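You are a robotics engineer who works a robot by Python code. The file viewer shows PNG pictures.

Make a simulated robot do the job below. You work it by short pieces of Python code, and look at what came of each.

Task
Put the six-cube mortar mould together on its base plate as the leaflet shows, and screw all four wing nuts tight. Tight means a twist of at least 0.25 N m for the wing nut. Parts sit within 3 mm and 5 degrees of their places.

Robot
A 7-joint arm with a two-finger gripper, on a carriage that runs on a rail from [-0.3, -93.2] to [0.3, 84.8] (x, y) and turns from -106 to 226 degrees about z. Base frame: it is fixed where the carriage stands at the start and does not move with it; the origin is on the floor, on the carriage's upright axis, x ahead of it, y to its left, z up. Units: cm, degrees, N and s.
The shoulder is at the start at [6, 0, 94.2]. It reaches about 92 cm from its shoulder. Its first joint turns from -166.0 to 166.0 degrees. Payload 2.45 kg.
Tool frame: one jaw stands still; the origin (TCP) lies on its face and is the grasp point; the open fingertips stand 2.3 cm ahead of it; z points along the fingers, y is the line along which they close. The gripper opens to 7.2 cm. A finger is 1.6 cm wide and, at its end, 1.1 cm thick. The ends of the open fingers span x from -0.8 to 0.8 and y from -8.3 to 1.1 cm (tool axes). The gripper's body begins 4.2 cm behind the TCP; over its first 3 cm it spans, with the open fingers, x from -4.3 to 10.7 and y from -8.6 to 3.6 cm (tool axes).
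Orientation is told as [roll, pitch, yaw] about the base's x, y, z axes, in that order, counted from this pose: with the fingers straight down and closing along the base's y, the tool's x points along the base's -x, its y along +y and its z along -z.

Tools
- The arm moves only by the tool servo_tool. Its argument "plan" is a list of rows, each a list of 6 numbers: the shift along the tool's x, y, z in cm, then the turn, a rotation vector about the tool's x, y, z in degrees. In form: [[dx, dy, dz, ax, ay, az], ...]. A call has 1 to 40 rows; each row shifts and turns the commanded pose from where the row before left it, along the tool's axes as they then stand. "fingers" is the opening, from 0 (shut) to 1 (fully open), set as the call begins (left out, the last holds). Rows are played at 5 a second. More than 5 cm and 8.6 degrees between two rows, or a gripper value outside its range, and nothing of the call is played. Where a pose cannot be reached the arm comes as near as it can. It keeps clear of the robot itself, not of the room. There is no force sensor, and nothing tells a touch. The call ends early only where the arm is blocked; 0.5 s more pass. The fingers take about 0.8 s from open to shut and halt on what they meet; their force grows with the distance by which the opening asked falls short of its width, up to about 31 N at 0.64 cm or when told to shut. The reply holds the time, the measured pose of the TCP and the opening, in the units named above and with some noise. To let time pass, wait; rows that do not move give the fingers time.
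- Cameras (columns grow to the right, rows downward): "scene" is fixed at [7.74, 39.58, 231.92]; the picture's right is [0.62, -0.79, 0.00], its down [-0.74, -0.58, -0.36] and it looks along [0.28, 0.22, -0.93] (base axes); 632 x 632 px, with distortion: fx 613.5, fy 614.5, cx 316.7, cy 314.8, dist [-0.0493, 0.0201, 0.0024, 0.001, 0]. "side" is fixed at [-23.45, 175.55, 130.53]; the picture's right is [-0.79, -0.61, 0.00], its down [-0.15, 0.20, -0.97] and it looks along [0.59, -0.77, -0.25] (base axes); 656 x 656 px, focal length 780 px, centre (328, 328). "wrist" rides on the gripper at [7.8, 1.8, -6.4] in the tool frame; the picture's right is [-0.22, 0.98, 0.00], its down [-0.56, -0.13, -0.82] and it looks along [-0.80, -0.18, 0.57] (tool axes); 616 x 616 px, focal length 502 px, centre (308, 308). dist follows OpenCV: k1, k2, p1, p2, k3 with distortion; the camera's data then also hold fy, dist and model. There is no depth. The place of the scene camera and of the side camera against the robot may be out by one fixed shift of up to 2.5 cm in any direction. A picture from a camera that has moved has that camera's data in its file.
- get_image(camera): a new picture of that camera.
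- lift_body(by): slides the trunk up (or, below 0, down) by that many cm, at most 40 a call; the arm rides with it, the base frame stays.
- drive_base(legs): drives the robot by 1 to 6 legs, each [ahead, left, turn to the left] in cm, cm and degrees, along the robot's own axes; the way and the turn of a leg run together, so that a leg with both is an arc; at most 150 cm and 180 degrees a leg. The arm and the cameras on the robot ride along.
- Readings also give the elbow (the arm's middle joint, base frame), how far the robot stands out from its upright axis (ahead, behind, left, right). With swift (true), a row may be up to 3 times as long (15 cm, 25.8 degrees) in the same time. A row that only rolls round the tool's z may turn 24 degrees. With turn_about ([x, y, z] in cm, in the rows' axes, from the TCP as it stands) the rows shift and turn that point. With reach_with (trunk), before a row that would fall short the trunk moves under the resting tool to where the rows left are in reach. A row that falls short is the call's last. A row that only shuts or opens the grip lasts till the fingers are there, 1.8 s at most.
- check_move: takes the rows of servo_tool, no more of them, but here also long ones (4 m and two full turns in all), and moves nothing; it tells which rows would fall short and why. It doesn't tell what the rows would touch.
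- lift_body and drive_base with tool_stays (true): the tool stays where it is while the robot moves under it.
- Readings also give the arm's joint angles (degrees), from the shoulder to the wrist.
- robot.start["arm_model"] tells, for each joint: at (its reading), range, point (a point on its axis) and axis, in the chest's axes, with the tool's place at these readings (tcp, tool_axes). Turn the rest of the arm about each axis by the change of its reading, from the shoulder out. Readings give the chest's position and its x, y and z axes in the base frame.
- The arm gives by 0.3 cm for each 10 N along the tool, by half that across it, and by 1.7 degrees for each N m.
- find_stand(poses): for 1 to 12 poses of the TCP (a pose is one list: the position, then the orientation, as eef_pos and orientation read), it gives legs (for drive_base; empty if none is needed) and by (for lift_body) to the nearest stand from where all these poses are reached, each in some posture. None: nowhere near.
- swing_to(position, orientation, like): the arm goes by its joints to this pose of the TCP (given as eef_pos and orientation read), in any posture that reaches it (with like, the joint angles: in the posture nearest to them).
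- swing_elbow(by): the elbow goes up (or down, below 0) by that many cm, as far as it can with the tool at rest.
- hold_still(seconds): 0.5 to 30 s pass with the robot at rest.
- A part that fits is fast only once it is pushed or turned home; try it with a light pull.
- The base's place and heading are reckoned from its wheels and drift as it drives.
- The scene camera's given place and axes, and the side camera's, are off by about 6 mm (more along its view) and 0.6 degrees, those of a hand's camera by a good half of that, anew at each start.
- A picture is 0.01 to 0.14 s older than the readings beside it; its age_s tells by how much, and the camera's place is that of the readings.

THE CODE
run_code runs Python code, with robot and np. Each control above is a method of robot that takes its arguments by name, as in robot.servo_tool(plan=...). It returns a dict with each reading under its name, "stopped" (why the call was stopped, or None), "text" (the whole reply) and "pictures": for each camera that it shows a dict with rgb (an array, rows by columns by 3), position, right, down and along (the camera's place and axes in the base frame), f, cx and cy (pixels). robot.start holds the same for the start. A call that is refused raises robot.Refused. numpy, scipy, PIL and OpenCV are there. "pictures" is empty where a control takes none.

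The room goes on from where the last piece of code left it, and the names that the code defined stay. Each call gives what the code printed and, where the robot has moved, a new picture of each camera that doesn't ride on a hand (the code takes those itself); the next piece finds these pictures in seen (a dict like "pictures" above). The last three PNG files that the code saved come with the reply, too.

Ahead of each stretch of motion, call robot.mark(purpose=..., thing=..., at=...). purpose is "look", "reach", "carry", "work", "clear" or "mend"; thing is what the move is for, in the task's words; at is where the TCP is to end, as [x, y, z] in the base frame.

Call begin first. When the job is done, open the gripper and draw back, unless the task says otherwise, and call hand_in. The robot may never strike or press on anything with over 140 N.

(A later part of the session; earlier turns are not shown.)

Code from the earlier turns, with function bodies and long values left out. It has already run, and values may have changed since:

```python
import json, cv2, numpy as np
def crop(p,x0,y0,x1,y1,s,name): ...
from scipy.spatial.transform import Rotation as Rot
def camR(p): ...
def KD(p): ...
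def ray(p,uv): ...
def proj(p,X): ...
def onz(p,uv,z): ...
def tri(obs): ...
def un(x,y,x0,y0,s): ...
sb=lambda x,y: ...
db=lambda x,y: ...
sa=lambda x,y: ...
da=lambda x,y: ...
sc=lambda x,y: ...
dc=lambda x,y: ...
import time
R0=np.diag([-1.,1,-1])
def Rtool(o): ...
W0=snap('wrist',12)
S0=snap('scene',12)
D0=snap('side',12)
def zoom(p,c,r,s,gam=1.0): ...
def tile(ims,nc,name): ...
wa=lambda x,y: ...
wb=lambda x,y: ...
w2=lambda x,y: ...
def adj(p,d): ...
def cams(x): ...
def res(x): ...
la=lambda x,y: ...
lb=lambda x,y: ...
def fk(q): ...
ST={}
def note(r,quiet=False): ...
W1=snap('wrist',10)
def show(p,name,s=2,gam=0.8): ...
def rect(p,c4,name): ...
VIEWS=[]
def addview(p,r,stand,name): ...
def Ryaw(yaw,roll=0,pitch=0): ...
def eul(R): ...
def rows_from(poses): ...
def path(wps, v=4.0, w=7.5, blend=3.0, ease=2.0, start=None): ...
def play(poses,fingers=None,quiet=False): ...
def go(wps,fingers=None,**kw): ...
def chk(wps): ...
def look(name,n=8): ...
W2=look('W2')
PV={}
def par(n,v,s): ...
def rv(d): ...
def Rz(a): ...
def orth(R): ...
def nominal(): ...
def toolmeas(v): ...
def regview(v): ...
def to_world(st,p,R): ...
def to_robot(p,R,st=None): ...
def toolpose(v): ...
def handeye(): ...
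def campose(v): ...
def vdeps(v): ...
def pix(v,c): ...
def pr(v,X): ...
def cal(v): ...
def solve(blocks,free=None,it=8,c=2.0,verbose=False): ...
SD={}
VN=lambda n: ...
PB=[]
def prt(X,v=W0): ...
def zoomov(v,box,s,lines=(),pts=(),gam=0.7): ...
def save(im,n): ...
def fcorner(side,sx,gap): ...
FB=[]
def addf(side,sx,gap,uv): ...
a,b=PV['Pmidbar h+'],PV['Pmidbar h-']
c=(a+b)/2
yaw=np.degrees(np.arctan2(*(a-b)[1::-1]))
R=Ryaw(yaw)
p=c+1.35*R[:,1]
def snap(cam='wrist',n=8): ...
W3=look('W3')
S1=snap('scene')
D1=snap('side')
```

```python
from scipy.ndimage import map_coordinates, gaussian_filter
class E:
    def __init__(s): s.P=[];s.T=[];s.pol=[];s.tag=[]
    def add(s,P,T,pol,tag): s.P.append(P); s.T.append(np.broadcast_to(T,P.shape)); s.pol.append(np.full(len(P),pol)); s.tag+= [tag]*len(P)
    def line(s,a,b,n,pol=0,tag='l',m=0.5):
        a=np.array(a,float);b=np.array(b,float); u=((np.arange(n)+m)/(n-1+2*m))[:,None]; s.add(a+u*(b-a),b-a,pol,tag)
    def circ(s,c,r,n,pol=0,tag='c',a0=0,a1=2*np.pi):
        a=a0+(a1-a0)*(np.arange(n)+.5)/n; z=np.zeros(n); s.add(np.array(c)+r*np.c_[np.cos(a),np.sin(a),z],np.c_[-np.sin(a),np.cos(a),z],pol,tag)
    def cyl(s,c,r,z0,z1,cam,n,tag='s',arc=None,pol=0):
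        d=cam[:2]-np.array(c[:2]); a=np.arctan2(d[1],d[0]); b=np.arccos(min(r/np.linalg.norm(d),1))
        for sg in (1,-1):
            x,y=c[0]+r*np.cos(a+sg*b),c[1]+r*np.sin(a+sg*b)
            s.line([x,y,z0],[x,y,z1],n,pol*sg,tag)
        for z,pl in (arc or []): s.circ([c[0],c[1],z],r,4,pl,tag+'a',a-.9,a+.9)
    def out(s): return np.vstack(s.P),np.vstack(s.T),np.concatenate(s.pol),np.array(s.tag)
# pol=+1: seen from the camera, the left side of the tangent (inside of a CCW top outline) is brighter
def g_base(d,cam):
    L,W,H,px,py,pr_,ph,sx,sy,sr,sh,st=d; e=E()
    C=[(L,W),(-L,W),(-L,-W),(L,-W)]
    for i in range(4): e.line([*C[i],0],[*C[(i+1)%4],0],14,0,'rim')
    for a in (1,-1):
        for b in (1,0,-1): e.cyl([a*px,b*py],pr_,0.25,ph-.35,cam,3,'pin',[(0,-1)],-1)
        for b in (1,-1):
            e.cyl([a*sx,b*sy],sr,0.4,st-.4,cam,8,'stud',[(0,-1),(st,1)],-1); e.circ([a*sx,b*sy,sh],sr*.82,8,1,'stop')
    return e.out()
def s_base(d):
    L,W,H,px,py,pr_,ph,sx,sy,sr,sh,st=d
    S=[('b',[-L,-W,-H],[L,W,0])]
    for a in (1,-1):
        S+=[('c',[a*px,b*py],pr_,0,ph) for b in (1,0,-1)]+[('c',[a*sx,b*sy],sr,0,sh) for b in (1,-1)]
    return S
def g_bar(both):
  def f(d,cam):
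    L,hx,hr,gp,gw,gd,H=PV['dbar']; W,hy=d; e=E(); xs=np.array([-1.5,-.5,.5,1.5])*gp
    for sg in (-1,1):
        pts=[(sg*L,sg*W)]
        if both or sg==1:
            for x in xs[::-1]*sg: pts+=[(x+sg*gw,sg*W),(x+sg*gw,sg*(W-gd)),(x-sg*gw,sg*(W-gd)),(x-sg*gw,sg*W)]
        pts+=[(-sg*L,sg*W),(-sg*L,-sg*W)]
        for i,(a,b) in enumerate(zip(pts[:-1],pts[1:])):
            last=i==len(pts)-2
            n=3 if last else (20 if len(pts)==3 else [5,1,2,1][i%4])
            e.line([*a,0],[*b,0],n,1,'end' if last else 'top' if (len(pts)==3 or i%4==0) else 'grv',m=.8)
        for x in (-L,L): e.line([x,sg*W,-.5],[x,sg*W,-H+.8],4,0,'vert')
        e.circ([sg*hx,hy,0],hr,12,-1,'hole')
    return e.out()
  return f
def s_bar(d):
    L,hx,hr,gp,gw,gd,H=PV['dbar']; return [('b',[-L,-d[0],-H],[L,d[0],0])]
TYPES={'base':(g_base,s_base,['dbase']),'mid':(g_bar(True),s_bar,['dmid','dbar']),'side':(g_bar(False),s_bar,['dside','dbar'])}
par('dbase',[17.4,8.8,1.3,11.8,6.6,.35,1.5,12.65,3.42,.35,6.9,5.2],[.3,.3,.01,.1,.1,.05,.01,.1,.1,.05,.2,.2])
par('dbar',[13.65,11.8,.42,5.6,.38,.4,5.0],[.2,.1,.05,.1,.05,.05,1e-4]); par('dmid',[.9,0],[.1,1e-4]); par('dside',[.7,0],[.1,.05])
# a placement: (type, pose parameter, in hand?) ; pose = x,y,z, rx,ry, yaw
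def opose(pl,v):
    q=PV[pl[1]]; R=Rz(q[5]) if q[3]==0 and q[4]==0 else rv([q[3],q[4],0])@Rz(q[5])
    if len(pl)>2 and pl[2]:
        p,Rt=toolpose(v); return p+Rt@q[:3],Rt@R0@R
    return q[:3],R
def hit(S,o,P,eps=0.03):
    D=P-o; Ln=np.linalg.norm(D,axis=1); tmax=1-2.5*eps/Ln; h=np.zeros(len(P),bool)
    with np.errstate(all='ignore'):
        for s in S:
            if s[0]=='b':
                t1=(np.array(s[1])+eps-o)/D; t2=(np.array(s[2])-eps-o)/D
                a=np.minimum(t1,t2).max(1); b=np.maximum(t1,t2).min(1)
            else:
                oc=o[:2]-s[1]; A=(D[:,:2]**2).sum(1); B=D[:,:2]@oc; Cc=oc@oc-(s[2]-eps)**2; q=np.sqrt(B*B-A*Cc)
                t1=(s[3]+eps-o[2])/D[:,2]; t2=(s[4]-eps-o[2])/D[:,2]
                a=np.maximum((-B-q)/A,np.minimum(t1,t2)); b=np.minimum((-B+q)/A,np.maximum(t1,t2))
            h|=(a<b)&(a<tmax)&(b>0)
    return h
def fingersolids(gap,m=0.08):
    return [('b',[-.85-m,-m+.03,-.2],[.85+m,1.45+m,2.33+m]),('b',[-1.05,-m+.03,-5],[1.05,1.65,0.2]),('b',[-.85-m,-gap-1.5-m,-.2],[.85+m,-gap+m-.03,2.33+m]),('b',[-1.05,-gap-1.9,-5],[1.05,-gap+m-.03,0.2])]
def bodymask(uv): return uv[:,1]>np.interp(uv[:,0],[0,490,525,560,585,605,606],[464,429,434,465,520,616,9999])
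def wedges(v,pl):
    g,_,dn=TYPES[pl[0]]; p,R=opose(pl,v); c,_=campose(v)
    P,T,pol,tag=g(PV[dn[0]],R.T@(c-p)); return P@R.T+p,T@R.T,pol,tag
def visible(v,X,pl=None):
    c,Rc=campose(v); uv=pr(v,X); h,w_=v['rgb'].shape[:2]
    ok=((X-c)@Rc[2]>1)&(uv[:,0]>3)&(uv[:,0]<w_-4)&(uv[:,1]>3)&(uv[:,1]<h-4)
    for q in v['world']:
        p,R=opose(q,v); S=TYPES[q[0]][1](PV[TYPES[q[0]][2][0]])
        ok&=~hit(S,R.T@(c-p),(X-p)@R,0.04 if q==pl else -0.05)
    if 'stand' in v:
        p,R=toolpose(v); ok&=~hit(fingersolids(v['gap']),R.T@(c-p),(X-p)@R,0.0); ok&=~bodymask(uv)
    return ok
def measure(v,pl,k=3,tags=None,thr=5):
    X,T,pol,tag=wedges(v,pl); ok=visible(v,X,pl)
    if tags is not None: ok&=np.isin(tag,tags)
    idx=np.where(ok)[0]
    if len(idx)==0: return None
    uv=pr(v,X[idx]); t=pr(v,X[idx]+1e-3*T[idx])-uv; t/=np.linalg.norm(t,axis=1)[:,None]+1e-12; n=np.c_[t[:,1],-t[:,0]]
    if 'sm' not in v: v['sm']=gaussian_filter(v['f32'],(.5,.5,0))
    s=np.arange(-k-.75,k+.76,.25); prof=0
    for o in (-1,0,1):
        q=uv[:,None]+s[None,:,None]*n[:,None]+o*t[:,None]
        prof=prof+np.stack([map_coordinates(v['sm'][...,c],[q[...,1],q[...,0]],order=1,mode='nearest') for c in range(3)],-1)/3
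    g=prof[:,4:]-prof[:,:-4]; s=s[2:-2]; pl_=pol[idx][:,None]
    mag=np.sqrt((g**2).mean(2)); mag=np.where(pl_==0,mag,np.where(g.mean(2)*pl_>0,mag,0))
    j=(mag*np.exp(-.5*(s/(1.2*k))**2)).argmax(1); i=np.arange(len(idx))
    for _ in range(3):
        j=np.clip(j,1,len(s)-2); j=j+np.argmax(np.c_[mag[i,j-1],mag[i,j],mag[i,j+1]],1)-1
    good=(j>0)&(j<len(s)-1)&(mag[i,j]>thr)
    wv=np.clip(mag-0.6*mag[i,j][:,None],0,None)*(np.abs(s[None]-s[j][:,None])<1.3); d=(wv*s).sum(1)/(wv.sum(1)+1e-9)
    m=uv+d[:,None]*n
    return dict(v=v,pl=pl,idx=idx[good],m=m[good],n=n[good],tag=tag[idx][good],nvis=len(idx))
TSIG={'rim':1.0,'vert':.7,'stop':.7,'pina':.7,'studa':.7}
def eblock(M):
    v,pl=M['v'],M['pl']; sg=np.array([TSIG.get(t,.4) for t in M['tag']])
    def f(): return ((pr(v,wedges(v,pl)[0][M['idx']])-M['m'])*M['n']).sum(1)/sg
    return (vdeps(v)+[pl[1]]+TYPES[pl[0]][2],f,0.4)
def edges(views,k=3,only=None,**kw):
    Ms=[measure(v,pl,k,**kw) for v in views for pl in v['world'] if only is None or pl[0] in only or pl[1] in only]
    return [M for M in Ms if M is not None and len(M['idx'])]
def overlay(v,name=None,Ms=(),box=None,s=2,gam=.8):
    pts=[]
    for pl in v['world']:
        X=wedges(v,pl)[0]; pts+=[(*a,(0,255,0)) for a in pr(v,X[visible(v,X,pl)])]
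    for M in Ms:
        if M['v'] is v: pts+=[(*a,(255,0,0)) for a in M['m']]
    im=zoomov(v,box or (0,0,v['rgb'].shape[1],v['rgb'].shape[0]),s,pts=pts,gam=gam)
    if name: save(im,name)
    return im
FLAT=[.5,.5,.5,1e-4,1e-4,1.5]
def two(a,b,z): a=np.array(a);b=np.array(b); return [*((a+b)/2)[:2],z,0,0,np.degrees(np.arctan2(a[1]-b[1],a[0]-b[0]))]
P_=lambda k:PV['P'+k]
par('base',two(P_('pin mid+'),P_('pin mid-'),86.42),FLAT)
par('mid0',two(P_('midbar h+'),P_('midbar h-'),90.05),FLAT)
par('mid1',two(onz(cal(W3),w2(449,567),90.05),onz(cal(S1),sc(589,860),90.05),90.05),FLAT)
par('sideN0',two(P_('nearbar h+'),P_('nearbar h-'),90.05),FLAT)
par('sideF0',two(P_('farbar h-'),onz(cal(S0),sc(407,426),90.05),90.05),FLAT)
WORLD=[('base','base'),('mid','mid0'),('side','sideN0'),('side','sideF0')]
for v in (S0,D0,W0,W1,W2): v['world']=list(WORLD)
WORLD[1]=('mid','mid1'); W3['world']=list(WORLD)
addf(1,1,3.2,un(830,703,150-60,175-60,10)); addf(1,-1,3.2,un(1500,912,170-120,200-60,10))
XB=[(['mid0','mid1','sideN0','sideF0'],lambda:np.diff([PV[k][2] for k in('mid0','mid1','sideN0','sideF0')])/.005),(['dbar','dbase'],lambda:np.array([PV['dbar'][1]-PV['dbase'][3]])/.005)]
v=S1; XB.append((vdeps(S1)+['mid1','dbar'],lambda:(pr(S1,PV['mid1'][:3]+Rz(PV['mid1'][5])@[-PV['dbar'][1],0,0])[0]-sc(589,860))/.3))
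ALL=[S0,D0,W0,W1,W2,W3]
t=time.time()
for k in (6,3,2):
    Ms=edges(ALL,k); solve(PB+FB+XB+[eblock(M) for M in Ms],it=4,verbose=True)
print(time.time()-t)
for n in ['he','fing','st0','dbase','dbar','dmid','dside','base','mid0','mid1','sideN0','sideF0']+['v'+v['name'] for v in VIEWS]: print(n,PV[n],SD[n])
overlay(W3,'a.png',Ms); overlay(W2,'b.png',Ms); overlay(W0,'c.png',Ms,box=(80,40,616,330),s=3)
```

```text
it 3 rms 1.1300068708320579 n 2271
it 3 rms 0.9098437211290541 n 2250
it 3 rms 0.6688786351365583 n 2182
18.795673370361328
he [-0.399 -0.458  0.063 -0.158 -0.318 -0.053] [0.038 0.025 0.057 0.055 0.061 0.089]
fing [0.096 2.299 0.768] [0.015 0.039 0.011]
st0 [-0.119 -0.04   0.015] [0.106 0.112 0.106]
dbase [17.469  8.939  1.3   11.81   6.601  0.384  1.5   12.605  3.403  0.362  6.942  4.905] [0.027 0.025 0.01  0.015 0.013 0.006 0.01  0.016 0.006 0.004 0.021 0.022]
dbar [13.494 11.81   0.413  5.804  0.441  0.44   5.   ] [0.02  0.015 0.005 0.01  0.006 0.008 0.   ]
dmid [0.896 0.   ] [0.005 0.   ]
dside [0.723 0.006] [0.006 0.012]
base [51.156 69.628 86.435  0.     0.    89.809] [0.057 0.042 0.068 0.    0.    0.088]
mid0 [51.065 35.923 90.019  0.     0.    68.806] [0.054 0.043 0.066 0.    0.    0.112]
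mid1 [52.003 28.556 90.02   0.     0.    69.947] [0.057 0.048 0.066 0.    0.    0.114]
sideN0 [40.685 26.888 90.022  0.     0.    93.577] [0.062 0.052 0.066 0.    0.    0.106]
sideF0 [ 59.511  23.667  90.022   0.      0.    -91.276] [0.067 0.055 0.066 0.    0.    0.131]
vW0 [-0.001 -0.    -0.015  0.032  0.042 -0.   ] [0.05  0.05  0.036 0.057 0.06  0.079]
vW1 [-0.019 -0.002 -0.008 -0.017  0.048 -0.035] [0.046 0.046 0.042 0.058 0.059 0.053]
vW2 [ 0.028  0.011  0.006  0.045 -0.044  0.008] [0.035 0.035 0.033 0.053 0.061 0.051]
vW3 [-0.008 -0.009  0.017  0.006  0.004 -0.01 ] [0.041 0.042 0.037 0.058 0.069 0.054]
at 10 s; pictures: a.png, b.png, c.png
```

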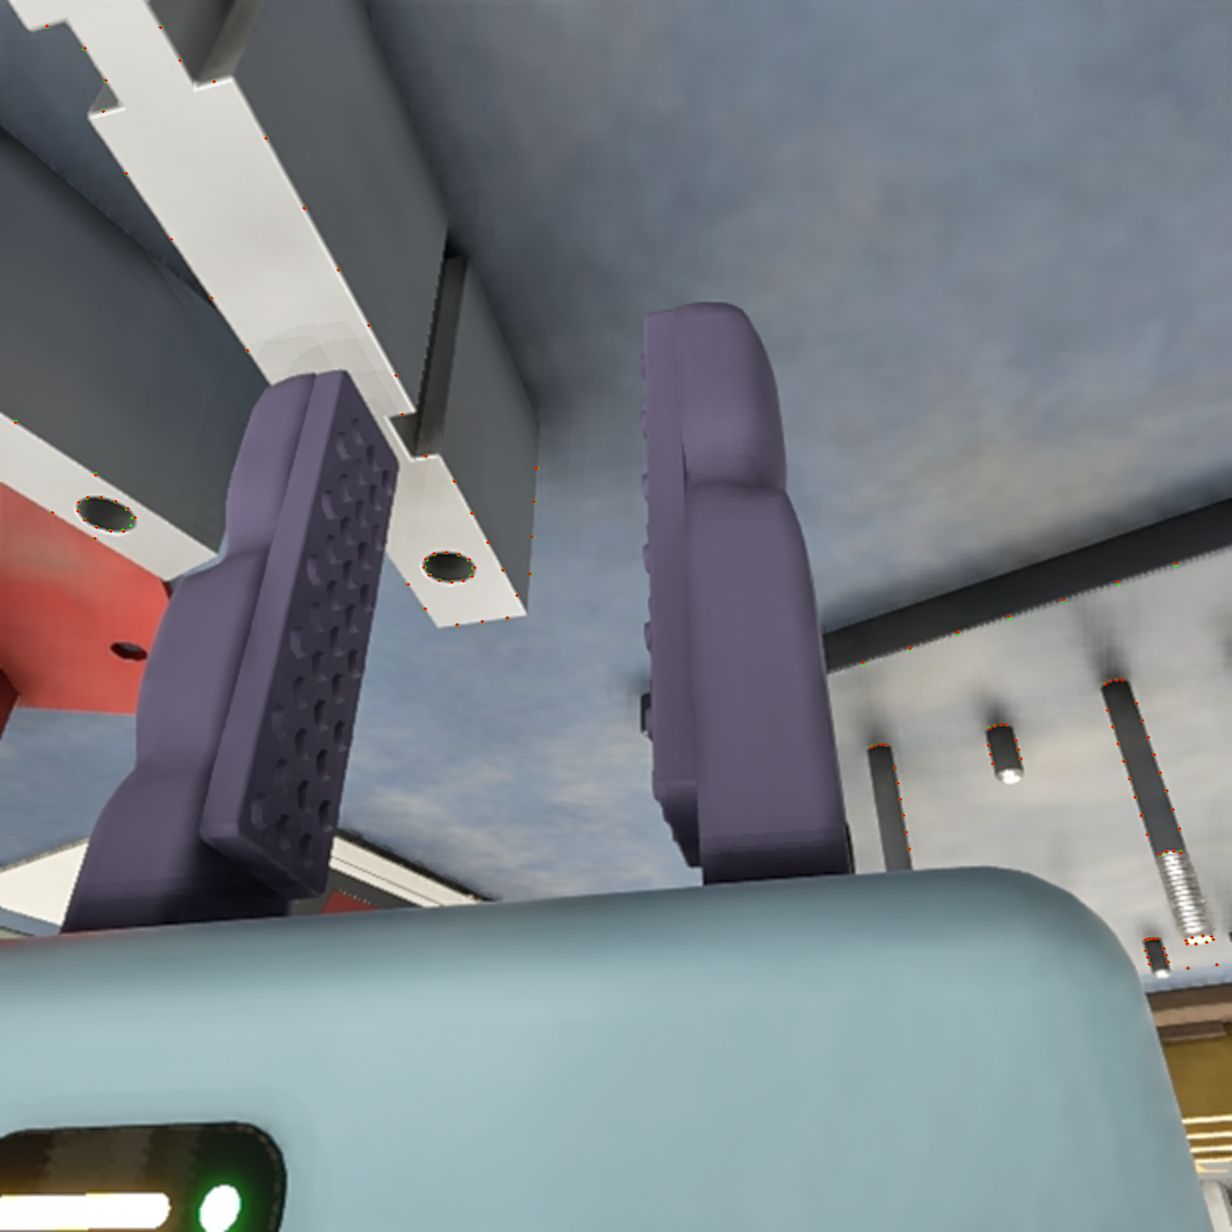

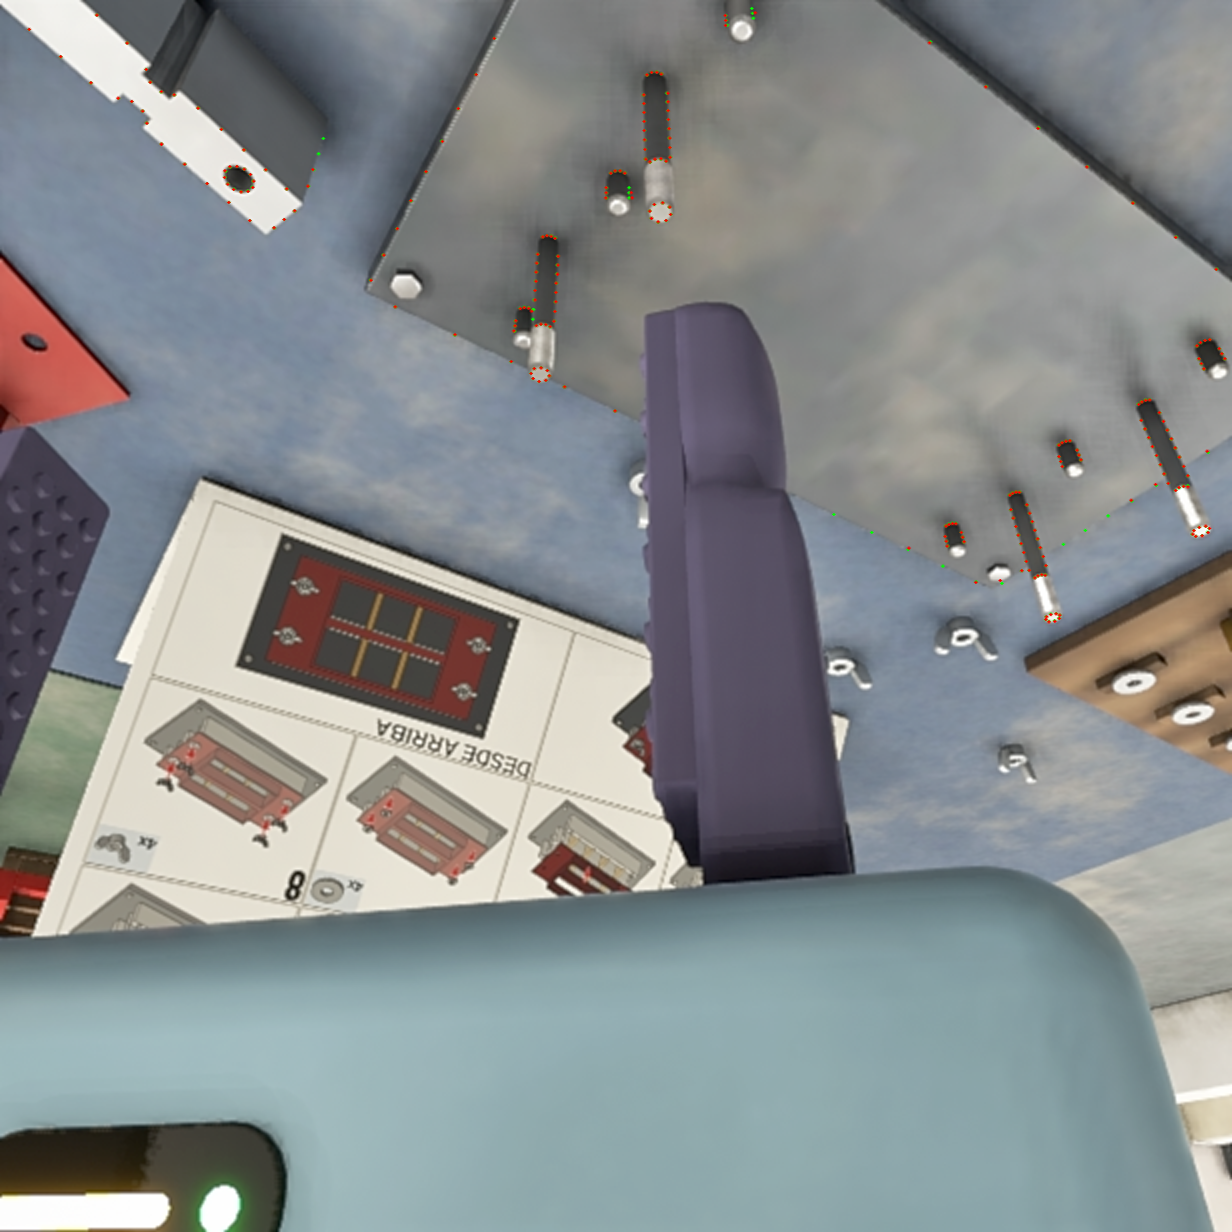

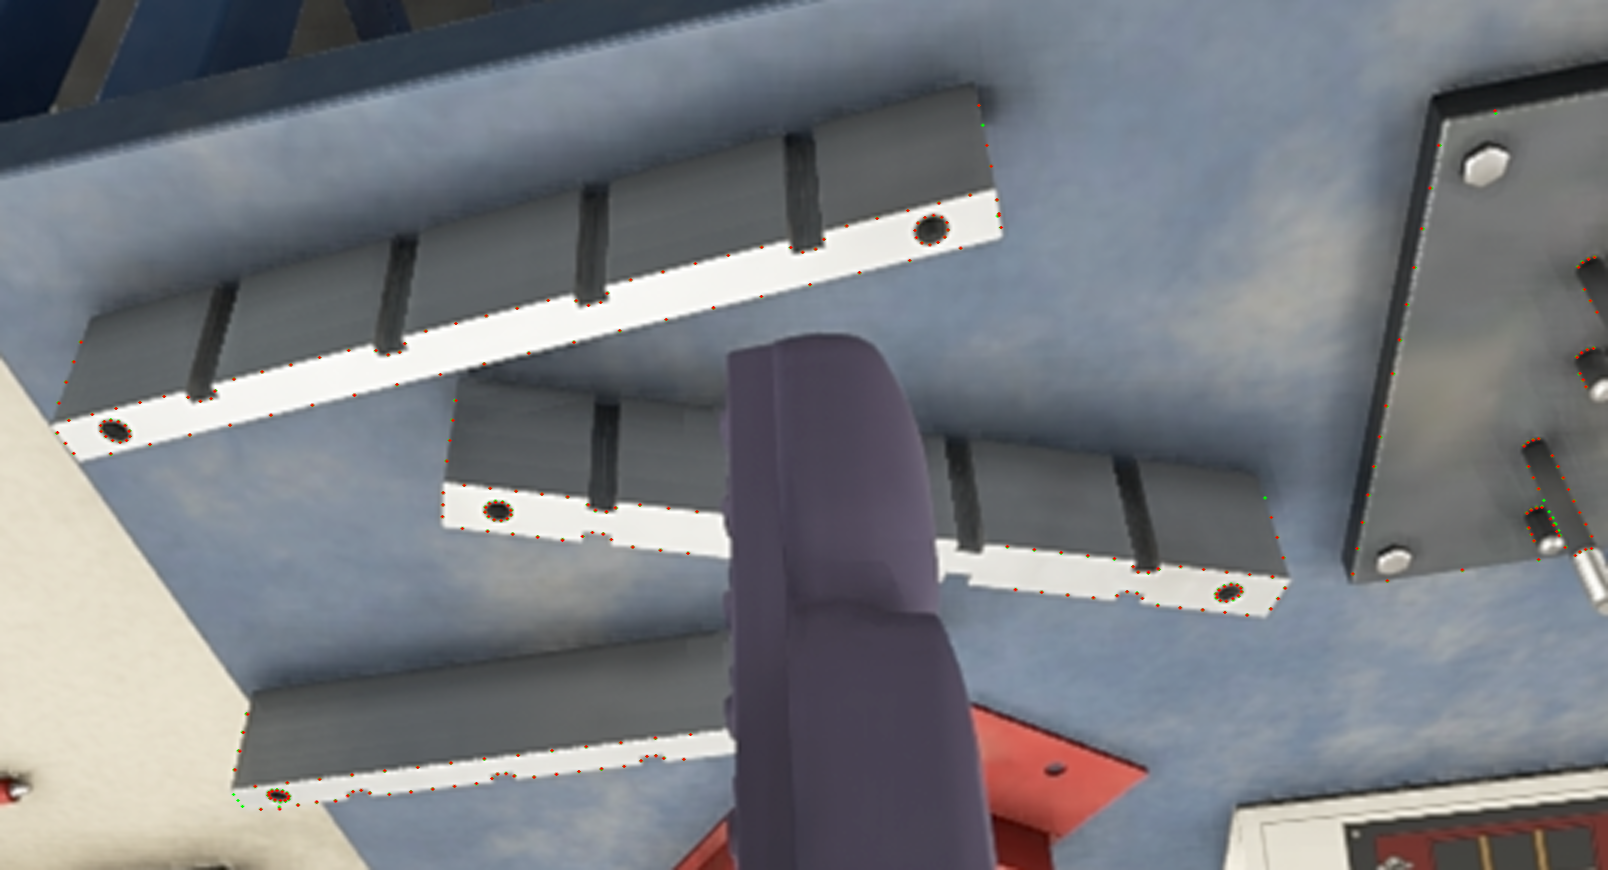

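```python
def look(name=None,n=6):
    name=name or 'W%d'%len(VIEWS)
    v=addview(snap('wrist',n),ST['r'],ST['stand'],name); regview(v); v['world']=list(WORLD); v['cmd']=(ST['p'].copy(),ST['R'].copy()); v['t']=ST['r']['time']
    return v
def fit(views,free,ks=(6,3,2),extra=(),only=None,verbose=True):
    fr=list(free)+['v'+v['name'] for v in views if 'stand' in v]
    for k in ks:
        Ms=edges(views,k,only=only); solve([eblock(M) for M in Ms]+list(extra),free=fr,it=5,verbose=verbose and k==ks[-1])
    if verbose:
        for n in fr: print(n,PV[n],SD.get(n))
        print({M['pl'][1]:(len(M['idx']),M['nvis'],round(float(np.median(np.abs(eblock(M)[1]()))),2)) for M in Ms if M['v'] is views[-1]})
    return Ms
def offs(v):
    p,R=to_robot(*toolpose(v),v['stand']); return p-v['cmd'][0], R@v['cmd'][1].T
def setoff(v,verbose=True):
    ST['op'],ST['oR']=offs(v)
    if verbose: print('actual - commanded',ST['op'],np.degrees(Rot.from_matrix(ST['oR']).as_rotvec()))
def C_(p,R):
    p,R=to_robot(p,R); return p-ST['op'], ST['oR'].T@R
W3['cmd']=(ST['p'].copy(),ST['R'].copy()); setoff(W3)
q=PV['mid1']; R=Ryaw(q[5]); c=q[:3]; y=R[:,1]
robot.mark(purpose='reach',thing='middle bar',at=list(map(float,c+.9*y+[0,0,-.9])))
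go([C_(c+1.3*y+[0,0,4.0],R),C_(c+1.25*y+[0,0,-.2],R),C_(c+.97*y+[0,0,-.9],R)],v=3,blend=0.8)
v=look(); Ms=fit([v],[]); setoff(v); overlay(v,'a.png',Ms)
p,Rt=toolpose(v); print('bar in tool',Rt.T@(c-p),eul(Rt))
```

```text
actual - commanded [ 0.011 -0.089 -0.168] [-0.017 -0.002  0.198]
t 11.7 pos [51.14, 28.93, 89.19] ori [0.0, 0.0, 69.7] gap 3.2 err [ 0.06 -0.05 -0.1 ] [-0.02 -0.   -0.05] q [2.3, 40.3, -22.3, 111.9, 17.1, 38.2, -122.6] chest z 104.1
it 4 rms 1.1280409673598144 n 42
vW4 [-0.017 -0.077  0.013 -0.062  0.022  0.032] [0.011 0.012 0.015 0.043 0.076 0.027]
{'base': (12, 13, 0.12), 'mid1': (26, 26, 0.99), 'sideF0': (4, 4, 1.32)}
actual - commanded [ 0.022 -0.18   0.032] [-0.067 -0.067 -0.061]
bar in tool [-0.086 -0.929 -0.698] [-0.078  0.025 69.687]
at 12 s; pictures: scene, side, a.png
```

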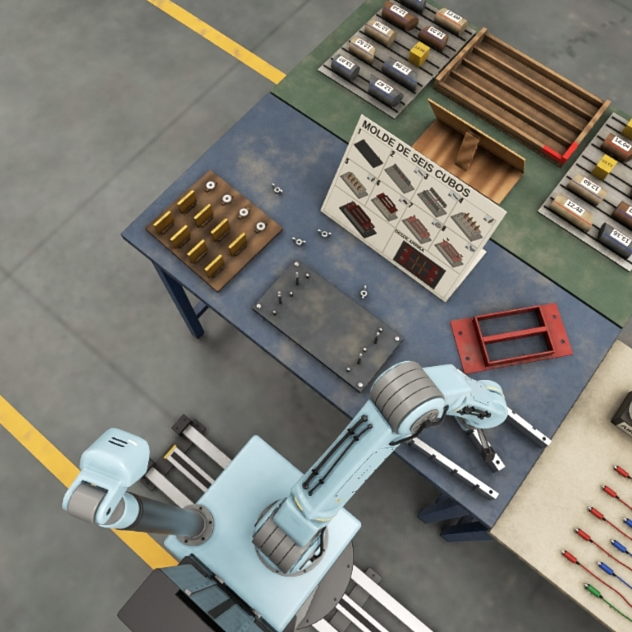

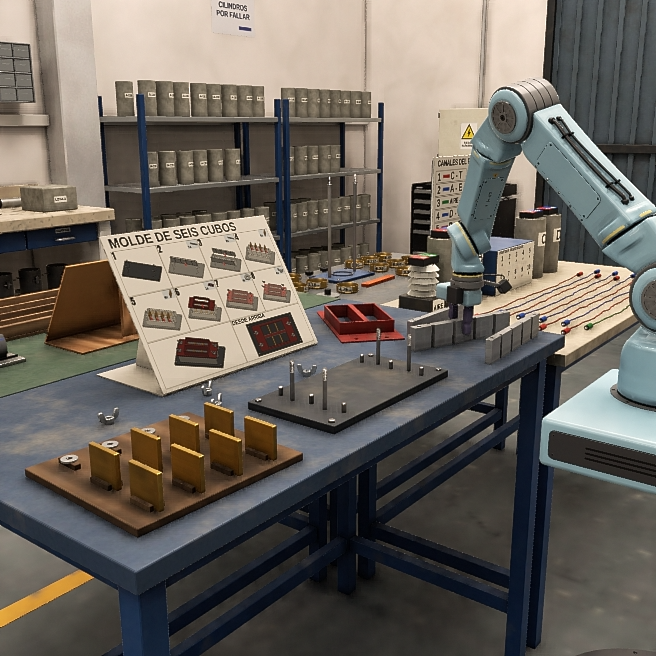

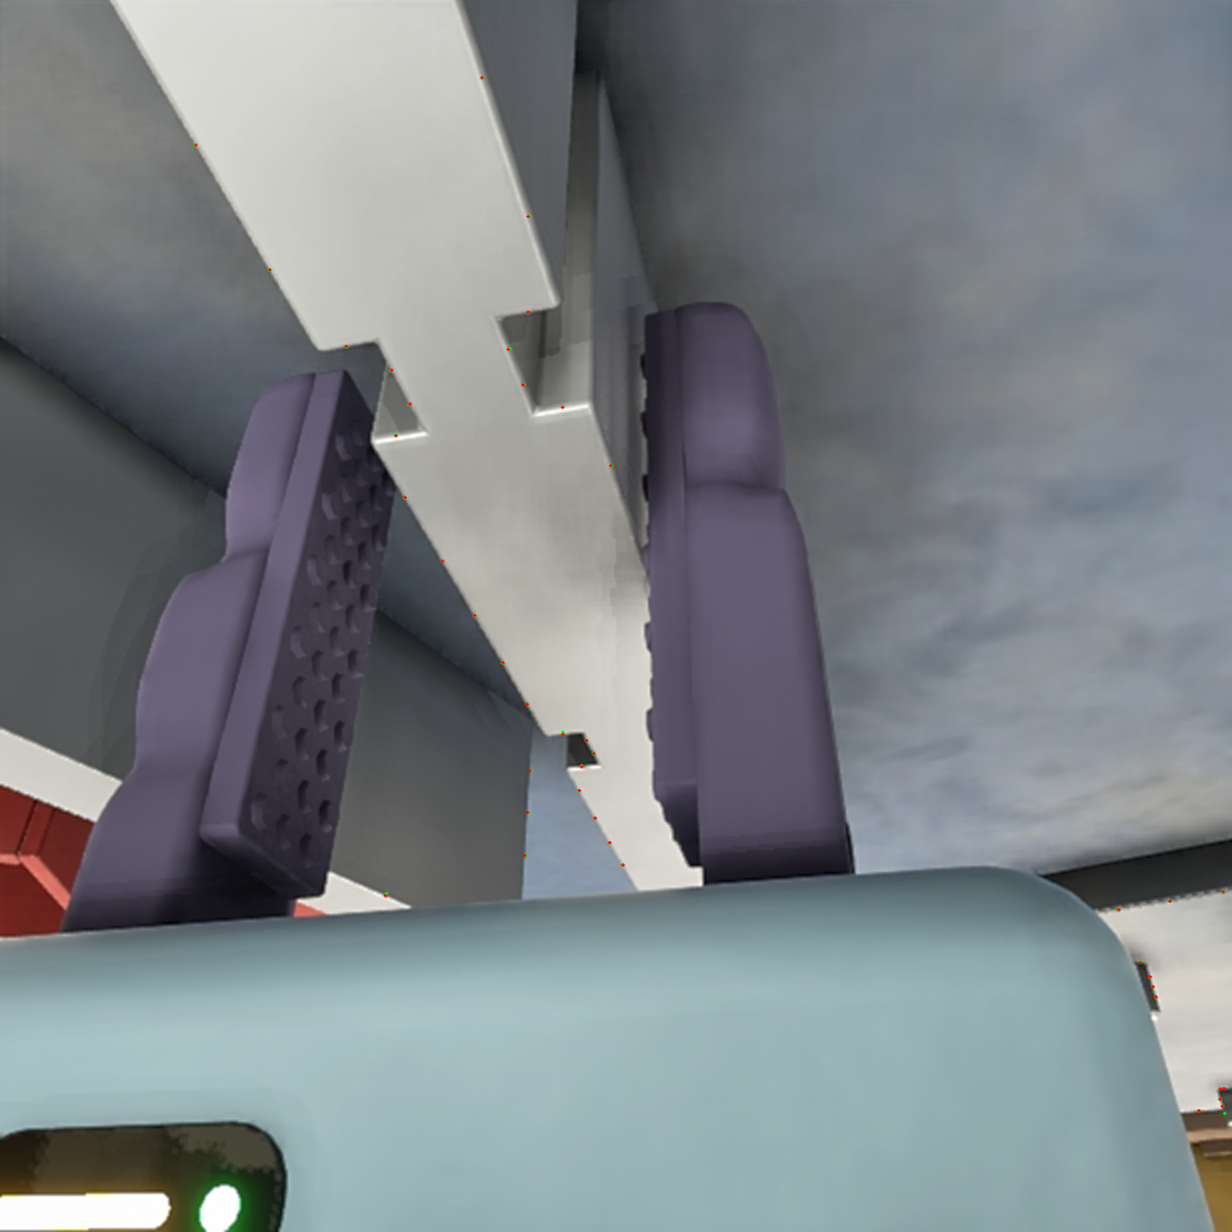

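```python
def grip(f,n=1): return play([(ST['p'],ST['R'])]*n,fingers=f)
def inhand(name,v,src,sig=(.3,.2,.3,2,3,1.5)):
    p,Rt=toolpose(v); c,R=opose(src,v); Rl=R0@Rt.T@R; e=Rot.from_matrix(Rl).as_euler('zyx',degrees=True)
    par(name,[*(Rt.T@(c-p)),e[2]+1e-6,e[1],e[0]],sig)
def swap(old,new): WORLD[[w[1] for w in WORLD].index(old)]=new
grip(0)
inhand('midH',v,('mid','mid1')); swap('mid1',('mid','midH',True))
B=PV['base']
robot.mark(purpose='carry',thing='middle bar',at=[50.3,69.6,90.7])
p0=ST['p'].copy(); Rg=ST['R'].copy()
go([(p0+[0,0,7],Rg),C_([50.6,46,99.5],Ryaw(82))],v=3.5,blend=3)
v=look(); Ms=fit([v],['midH']); setoff(v); overlay(v,'a.png',Ms)
```

```text
t 12.4 pos [51.15, 28.91, 89.18] ori [0.0, 0.0, 69.7] gap 1.77 err [ 0.07 -0.07 -0.11] [-0.02 -0.   -0.05] q [2.3, 40.3, -22.3, 111.8, 17.0, 38.2, -122.7] chest z 104.1
t 15.0 pos [50.47, 46.08, 99.55] ori [0.2, 0.1, 82.2] gap 1.77 err [-0.11 -0.1   0.08] [-0.14  0.14  0.14] q [-21.5, 26.1, -24.3, 114.7, 2.5, 49.5, -107.8] chest z 104.25
it 3 rms 0.6846420312265051 n 126
midH [-0.106 -0.898 -0.703  0.597 -0.474  0.401] [0.024 0.01  0.025 0.574 0.163 0.087]
vW5 [ 0.029 -0.014 -0.062  0.025  0.007  0.034] [0.016 0.027 0.031 0.049 0.07  0.028]
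{'base': (103, 103, 0.37), 'midH': (23, 23, 0.59)}
actual - commanded [-0.1  -0.16  0.06] [-0.183  0.181  0.213]
at 15 s; pictures: scene, side, a.png
```

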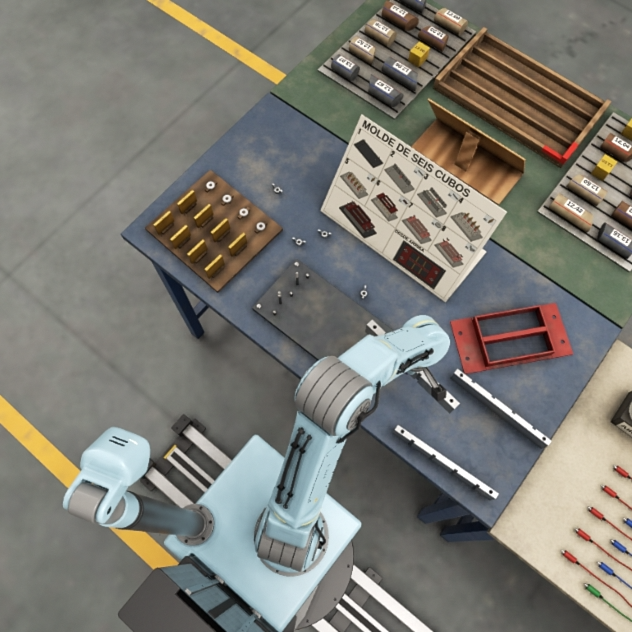

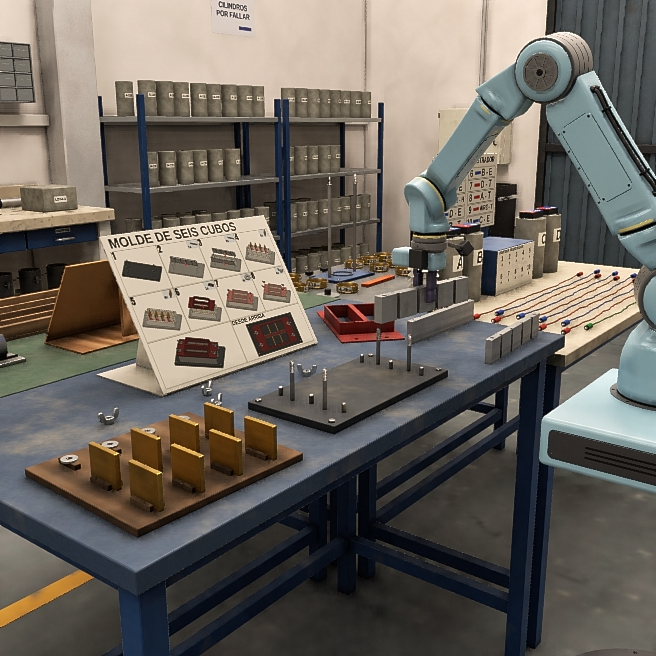

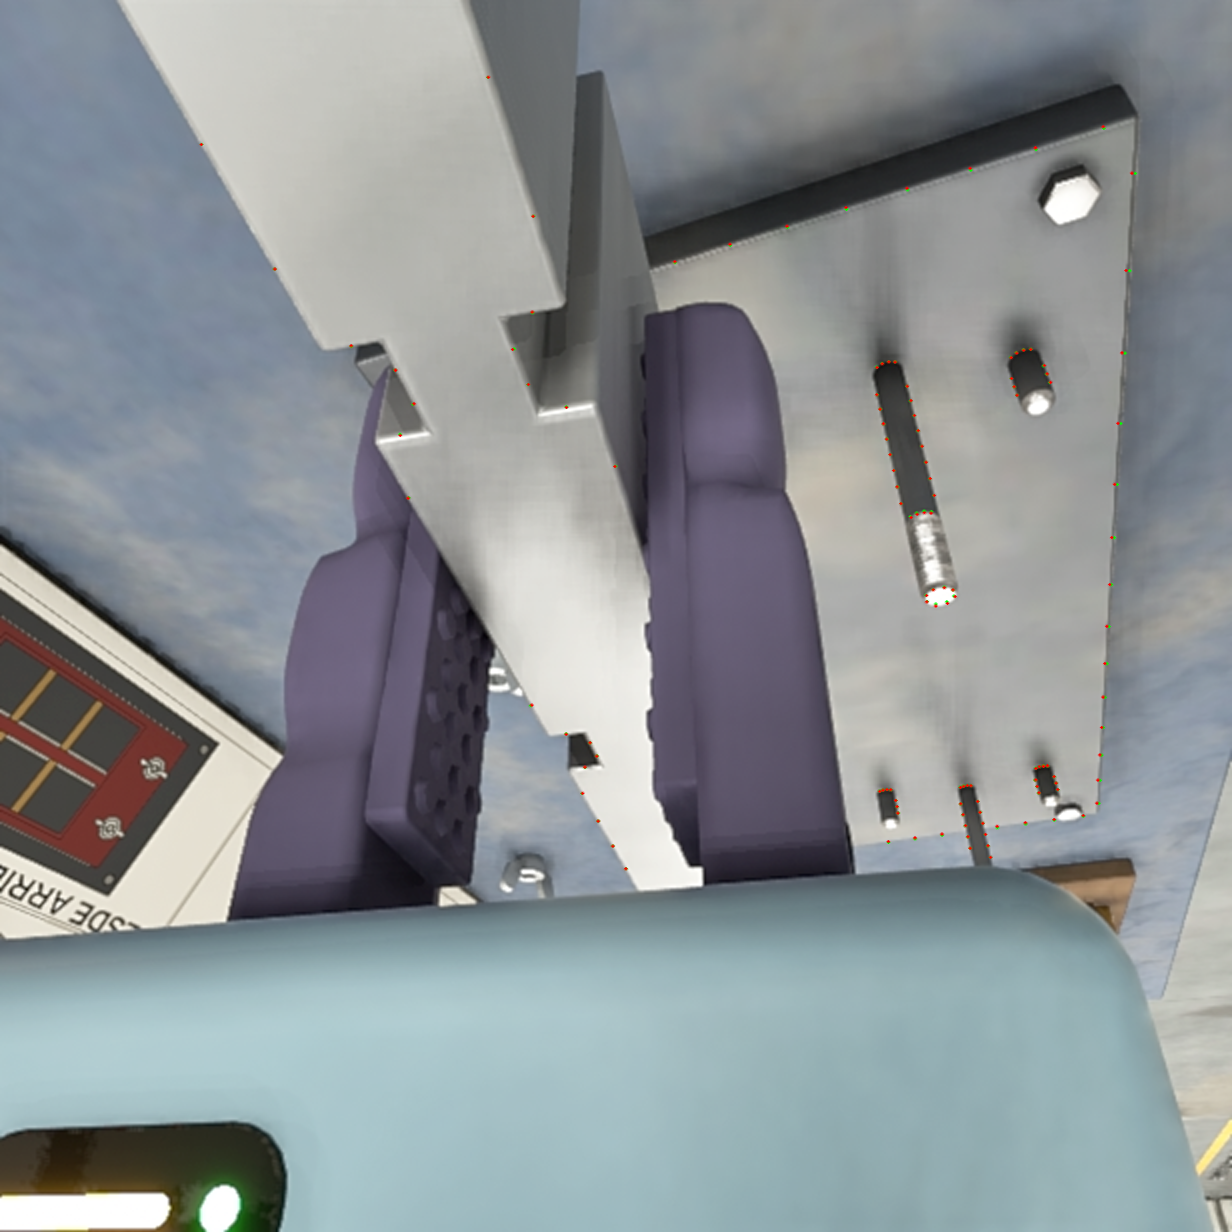

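```python
def opose(pl,v):
    q=PV[pl[1]]; R=Rz(q[5]) if q[3]==0 and q[4]==0 else rv([q[3],q[4],0])@Rz(q[5])
    if len(pl)>2 and pl[2]:
        p,Rt=toolpose(v.get('tool',v)); return p+Rt@q[:3],Rt@R0@R
    return q[:3],R
def vdeps(v):
    if 'stand' in v: return ['he','v'+v['name'],'st%d'%v['stand']]
    return ['c'+v['name'][0],'shift']+(['v'+v['tool']['name'],'st%d'%v['tool']['stand']] if 'tool' in v else [])
def caps(o,X,a,b,r):
    D=X-o; D=D/np.linalg.norm(D,axis=1)[:,None]; h=np.zeros(len(X),bool); Lx=np.linalg.norm(X-o,axis=1)
    for u in np.linspace(0,1,12):
        c=a+u*(b-a)-o; t=D@c; h|=(c@c-t*t<r*r)&(t<Lx)
    return h
def visible(v,X,pl=None):
    c,Rc=campose(v); uv=pr(v,X); h,w_=v['rgb'].shape[:2]
    ok=((X-c)@Rc[2]>1)&(uv[:,0]>3)&(uv[:,0]<w_-4)&(uv[:,1]>3)&(uv[:,1]<h-4)
    for q in v['world']:
        p,R=opose(q,v); S=TYPES[q[0]][1](PV[TYPES[q[0]][2][0]])
        ok&=~hit(S,R.T@(c-p),(X-p)@R,0.04 if q==pl else -0.05)
    if 'stand' in v:
        p,R=toolpose(v); ok&=~hit(fingersolids(v['gap']),R.T@(c-p),(X-p)@R,0.0); ok&=~bodymask(uv)
    elif 'tool' in v:
        tv=v['tool']; p,R=toolpose(tv)
        S=fingersolids(tv['gap'],.25)+[('b',[-4.6,-8.9,-9],[2.8,3.9,-4]),('b',[7,0,-9.5],[11,3.9,-4]),('b',[0,0,-10],[9,2.8,-7.5]),('c',[0,0],4.8,-14,-7)]
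        ok&=~hit(S,R.T@(c-p),(X-p)@R,0.0)
        wr=p-R[:,2]*19; el=np.array(tv['elbow']); sh=tv['chest']+[6,0,0]
        ok&=~(caps(c,X,wr,wr+R[:,2]*4,7.5)|caps(c,X,wr,el,6)|caps(c,X,el,sh,8))
    return ok
def fixed(v,n=6):
    v['elbow']=ST['r']['elbow']; out=[]
    for cam,ch in (('scene','S'),('side','D')):
        p=snap(cam,n); p['name']=ch+v['name']; p['tool']=v; p['world']=v['world']; out.append(p)
    v['fix']=out; return out
def g_bar(both):
  def f(d,cam):
    L,hx,hr,gp,gw,gd,H=PV['dbar']; W,hy=d; e=E(); xs=np.array([-1.5,-.5,.5,1.5])*gp; ch=PV['cham'][0]
    for sg in (-1,1):
        # a chamfered top edge: the near side shows its lower rim, the far side its upper rim
        near=cam[1]*sg>W; Wt=W if near else W-ch; zt=-ch if near else 0
        pts=[(sg*L,sg*Wt)]
        if both or sg==1:
            for x in xs[::-1]*sg: pts+=[(x+sg*gw,sg*Wt),(x+sg*gw,sg*(Wt-gd)),(x-sg*gw,sg*(Wt-gd)),(x-sg*gw,sg*Wt)]
        pts+=[(-sg*L,sg*Wt),(-sg*L,-sg*Wt)]
        for i,(a,b) in enumerate(zip(pts[:-1],pts[1:])):
            last=i==len(pts)-2
            n=3 if last else (50 if len(pts)==3 else [10,2,2,2][i%4])
            e.line([*a,zt],[*b,zt],n,1,'end' if last else 'top' if (len(pts)==3 or i%4==0) else 'grv',m=1.0)
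        for x in (-L,L): e.line([x,sg*W,-.5],[x,sg*W,-H+.8],6,0,'vert')
        if both or sg==1:
            for x in xs: e.line([x-gw*np.sign(x-cam[0]),sg*W,-.5],[x-gw*np.sign(x-cam[0]),sg*W,-H+.5],5,0,'vert')
        for x0,x1 in zip(np.r_[-L,xs+gw],np.r_[xs-gw,L]): e.line([x0,sg*W,-H],[x1,sg*W,-H],5,0,'bot')
        e.circ([sg*hx,hy,0],hr,12,-1,'hole')
    return e.out()
  return f
par('cham',[.02],[.02]); TSIG['bot']=1.5; TSIG['grv']=.7
TYPES['mid']=(g_bar(True),s_bar,['dmid','dbar','cham']); TYPES['side']=(g_bar(False),s_bar,['dside','dbar','cham'])
W4,W5=VIEWS[4],VIEWS[5]; fixed(W5)
ALL=[S0,D0,W0,W1,W2,W3,W4,W5]+W5['fix']
for k in (3,2):
    Ms=edges(ALL,k); solve(PB+FB+XB+[eblock(M) for M in Ms],it=3,verbose=True)
for n in ['he','fing','cham','dbase','dbar','dmid','dside','base','mid1','midH']+['v'+v['name'] for v in VIEWS]: print(n,PV[n],SD[n])
overlay(W5,'a.png',Ms); overlay(W5['fix'][0],'b.png',Ms,box=(330,280,490,430),s=6);overlay(W5['fix'][1],'c.png',Ms,box=(350,250,510,400),s=6)
```

```text
it 2 rms 0.9092168063694182 n 4752
it 2 rms 0.6812915381304836 n 4650
he [-0.398 -0.462  0.07  -0.167 -0.305 -0.025] [0.034 0.024 0.054 0.048 0.046 0.077]
fing [0.094 2.3   0.769] [0.015 0.039 0.011]
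cham [0.01] [0.005]
dbase [17.473  8.906  1.3   11.804  6.602  0.383  1.5   12.598  3.404  0.363  6.931  4.911] [0.023 0.019 0.01  0.013 0.011 0.005 0.01  0.013 0.006 0.003 0.017 0.019]
dbar [13.487 11.804  0.404  5.802  0.443  0.441  5.   ] [0.016 0.013 0.005 0.008 0.004 0.005 0.   ]
dmid [0.893 0.   ] [0.003 0.   ]
dside [0.726 0.003] [0.004 0.011]
base [51.15  69.632 86.461  0.     0.    89.827] [0.048 0.036 0.059 0.    0.    0.076]
mid1 [52.002 28.585 90.049  0.     0.    69.952] [0.042 0.038 0.058 0.    0.    0.086]
midH [-0.069 -0.892 -0.729  0.027 -0.046  0.174] [0.034 0.02  0.054 0.18  0.092 0.097]
vW0 [-0.    -0.    -0.003  0.036  0.053  0.   ] [0.05  0.05  0.033 0.053 0.054 0.079]
vW1 [-0.021 -0.01  -0.004 -0.01   0.046 -0.043] [0.045 0.045 0.041 0.054 0.056 0.047]
vW2 [ 0.028  0.021  0.02   0.045 -0.049  0.005] [0.032 0.03  0.03  0.048 0.059 0.043]
vW3 [-0.016  0.019  0.038  0.002 -0.05  -0.033] [0.028 0.029 0.027 0.051 0.065 0.044]
vW4 [-0.014 -0.037  0.024 -0.064  0.055  0.021] [0.033 0.032 0.03  0.051 0.068 0.046]
vW5 [ 0.022  0.006 -0.075  0.072  0.003  0.018] [0.029 0.032 0.027 0.051 0.068 0.044]
at 15 s; pictures: a.png, b.png, c.png
```

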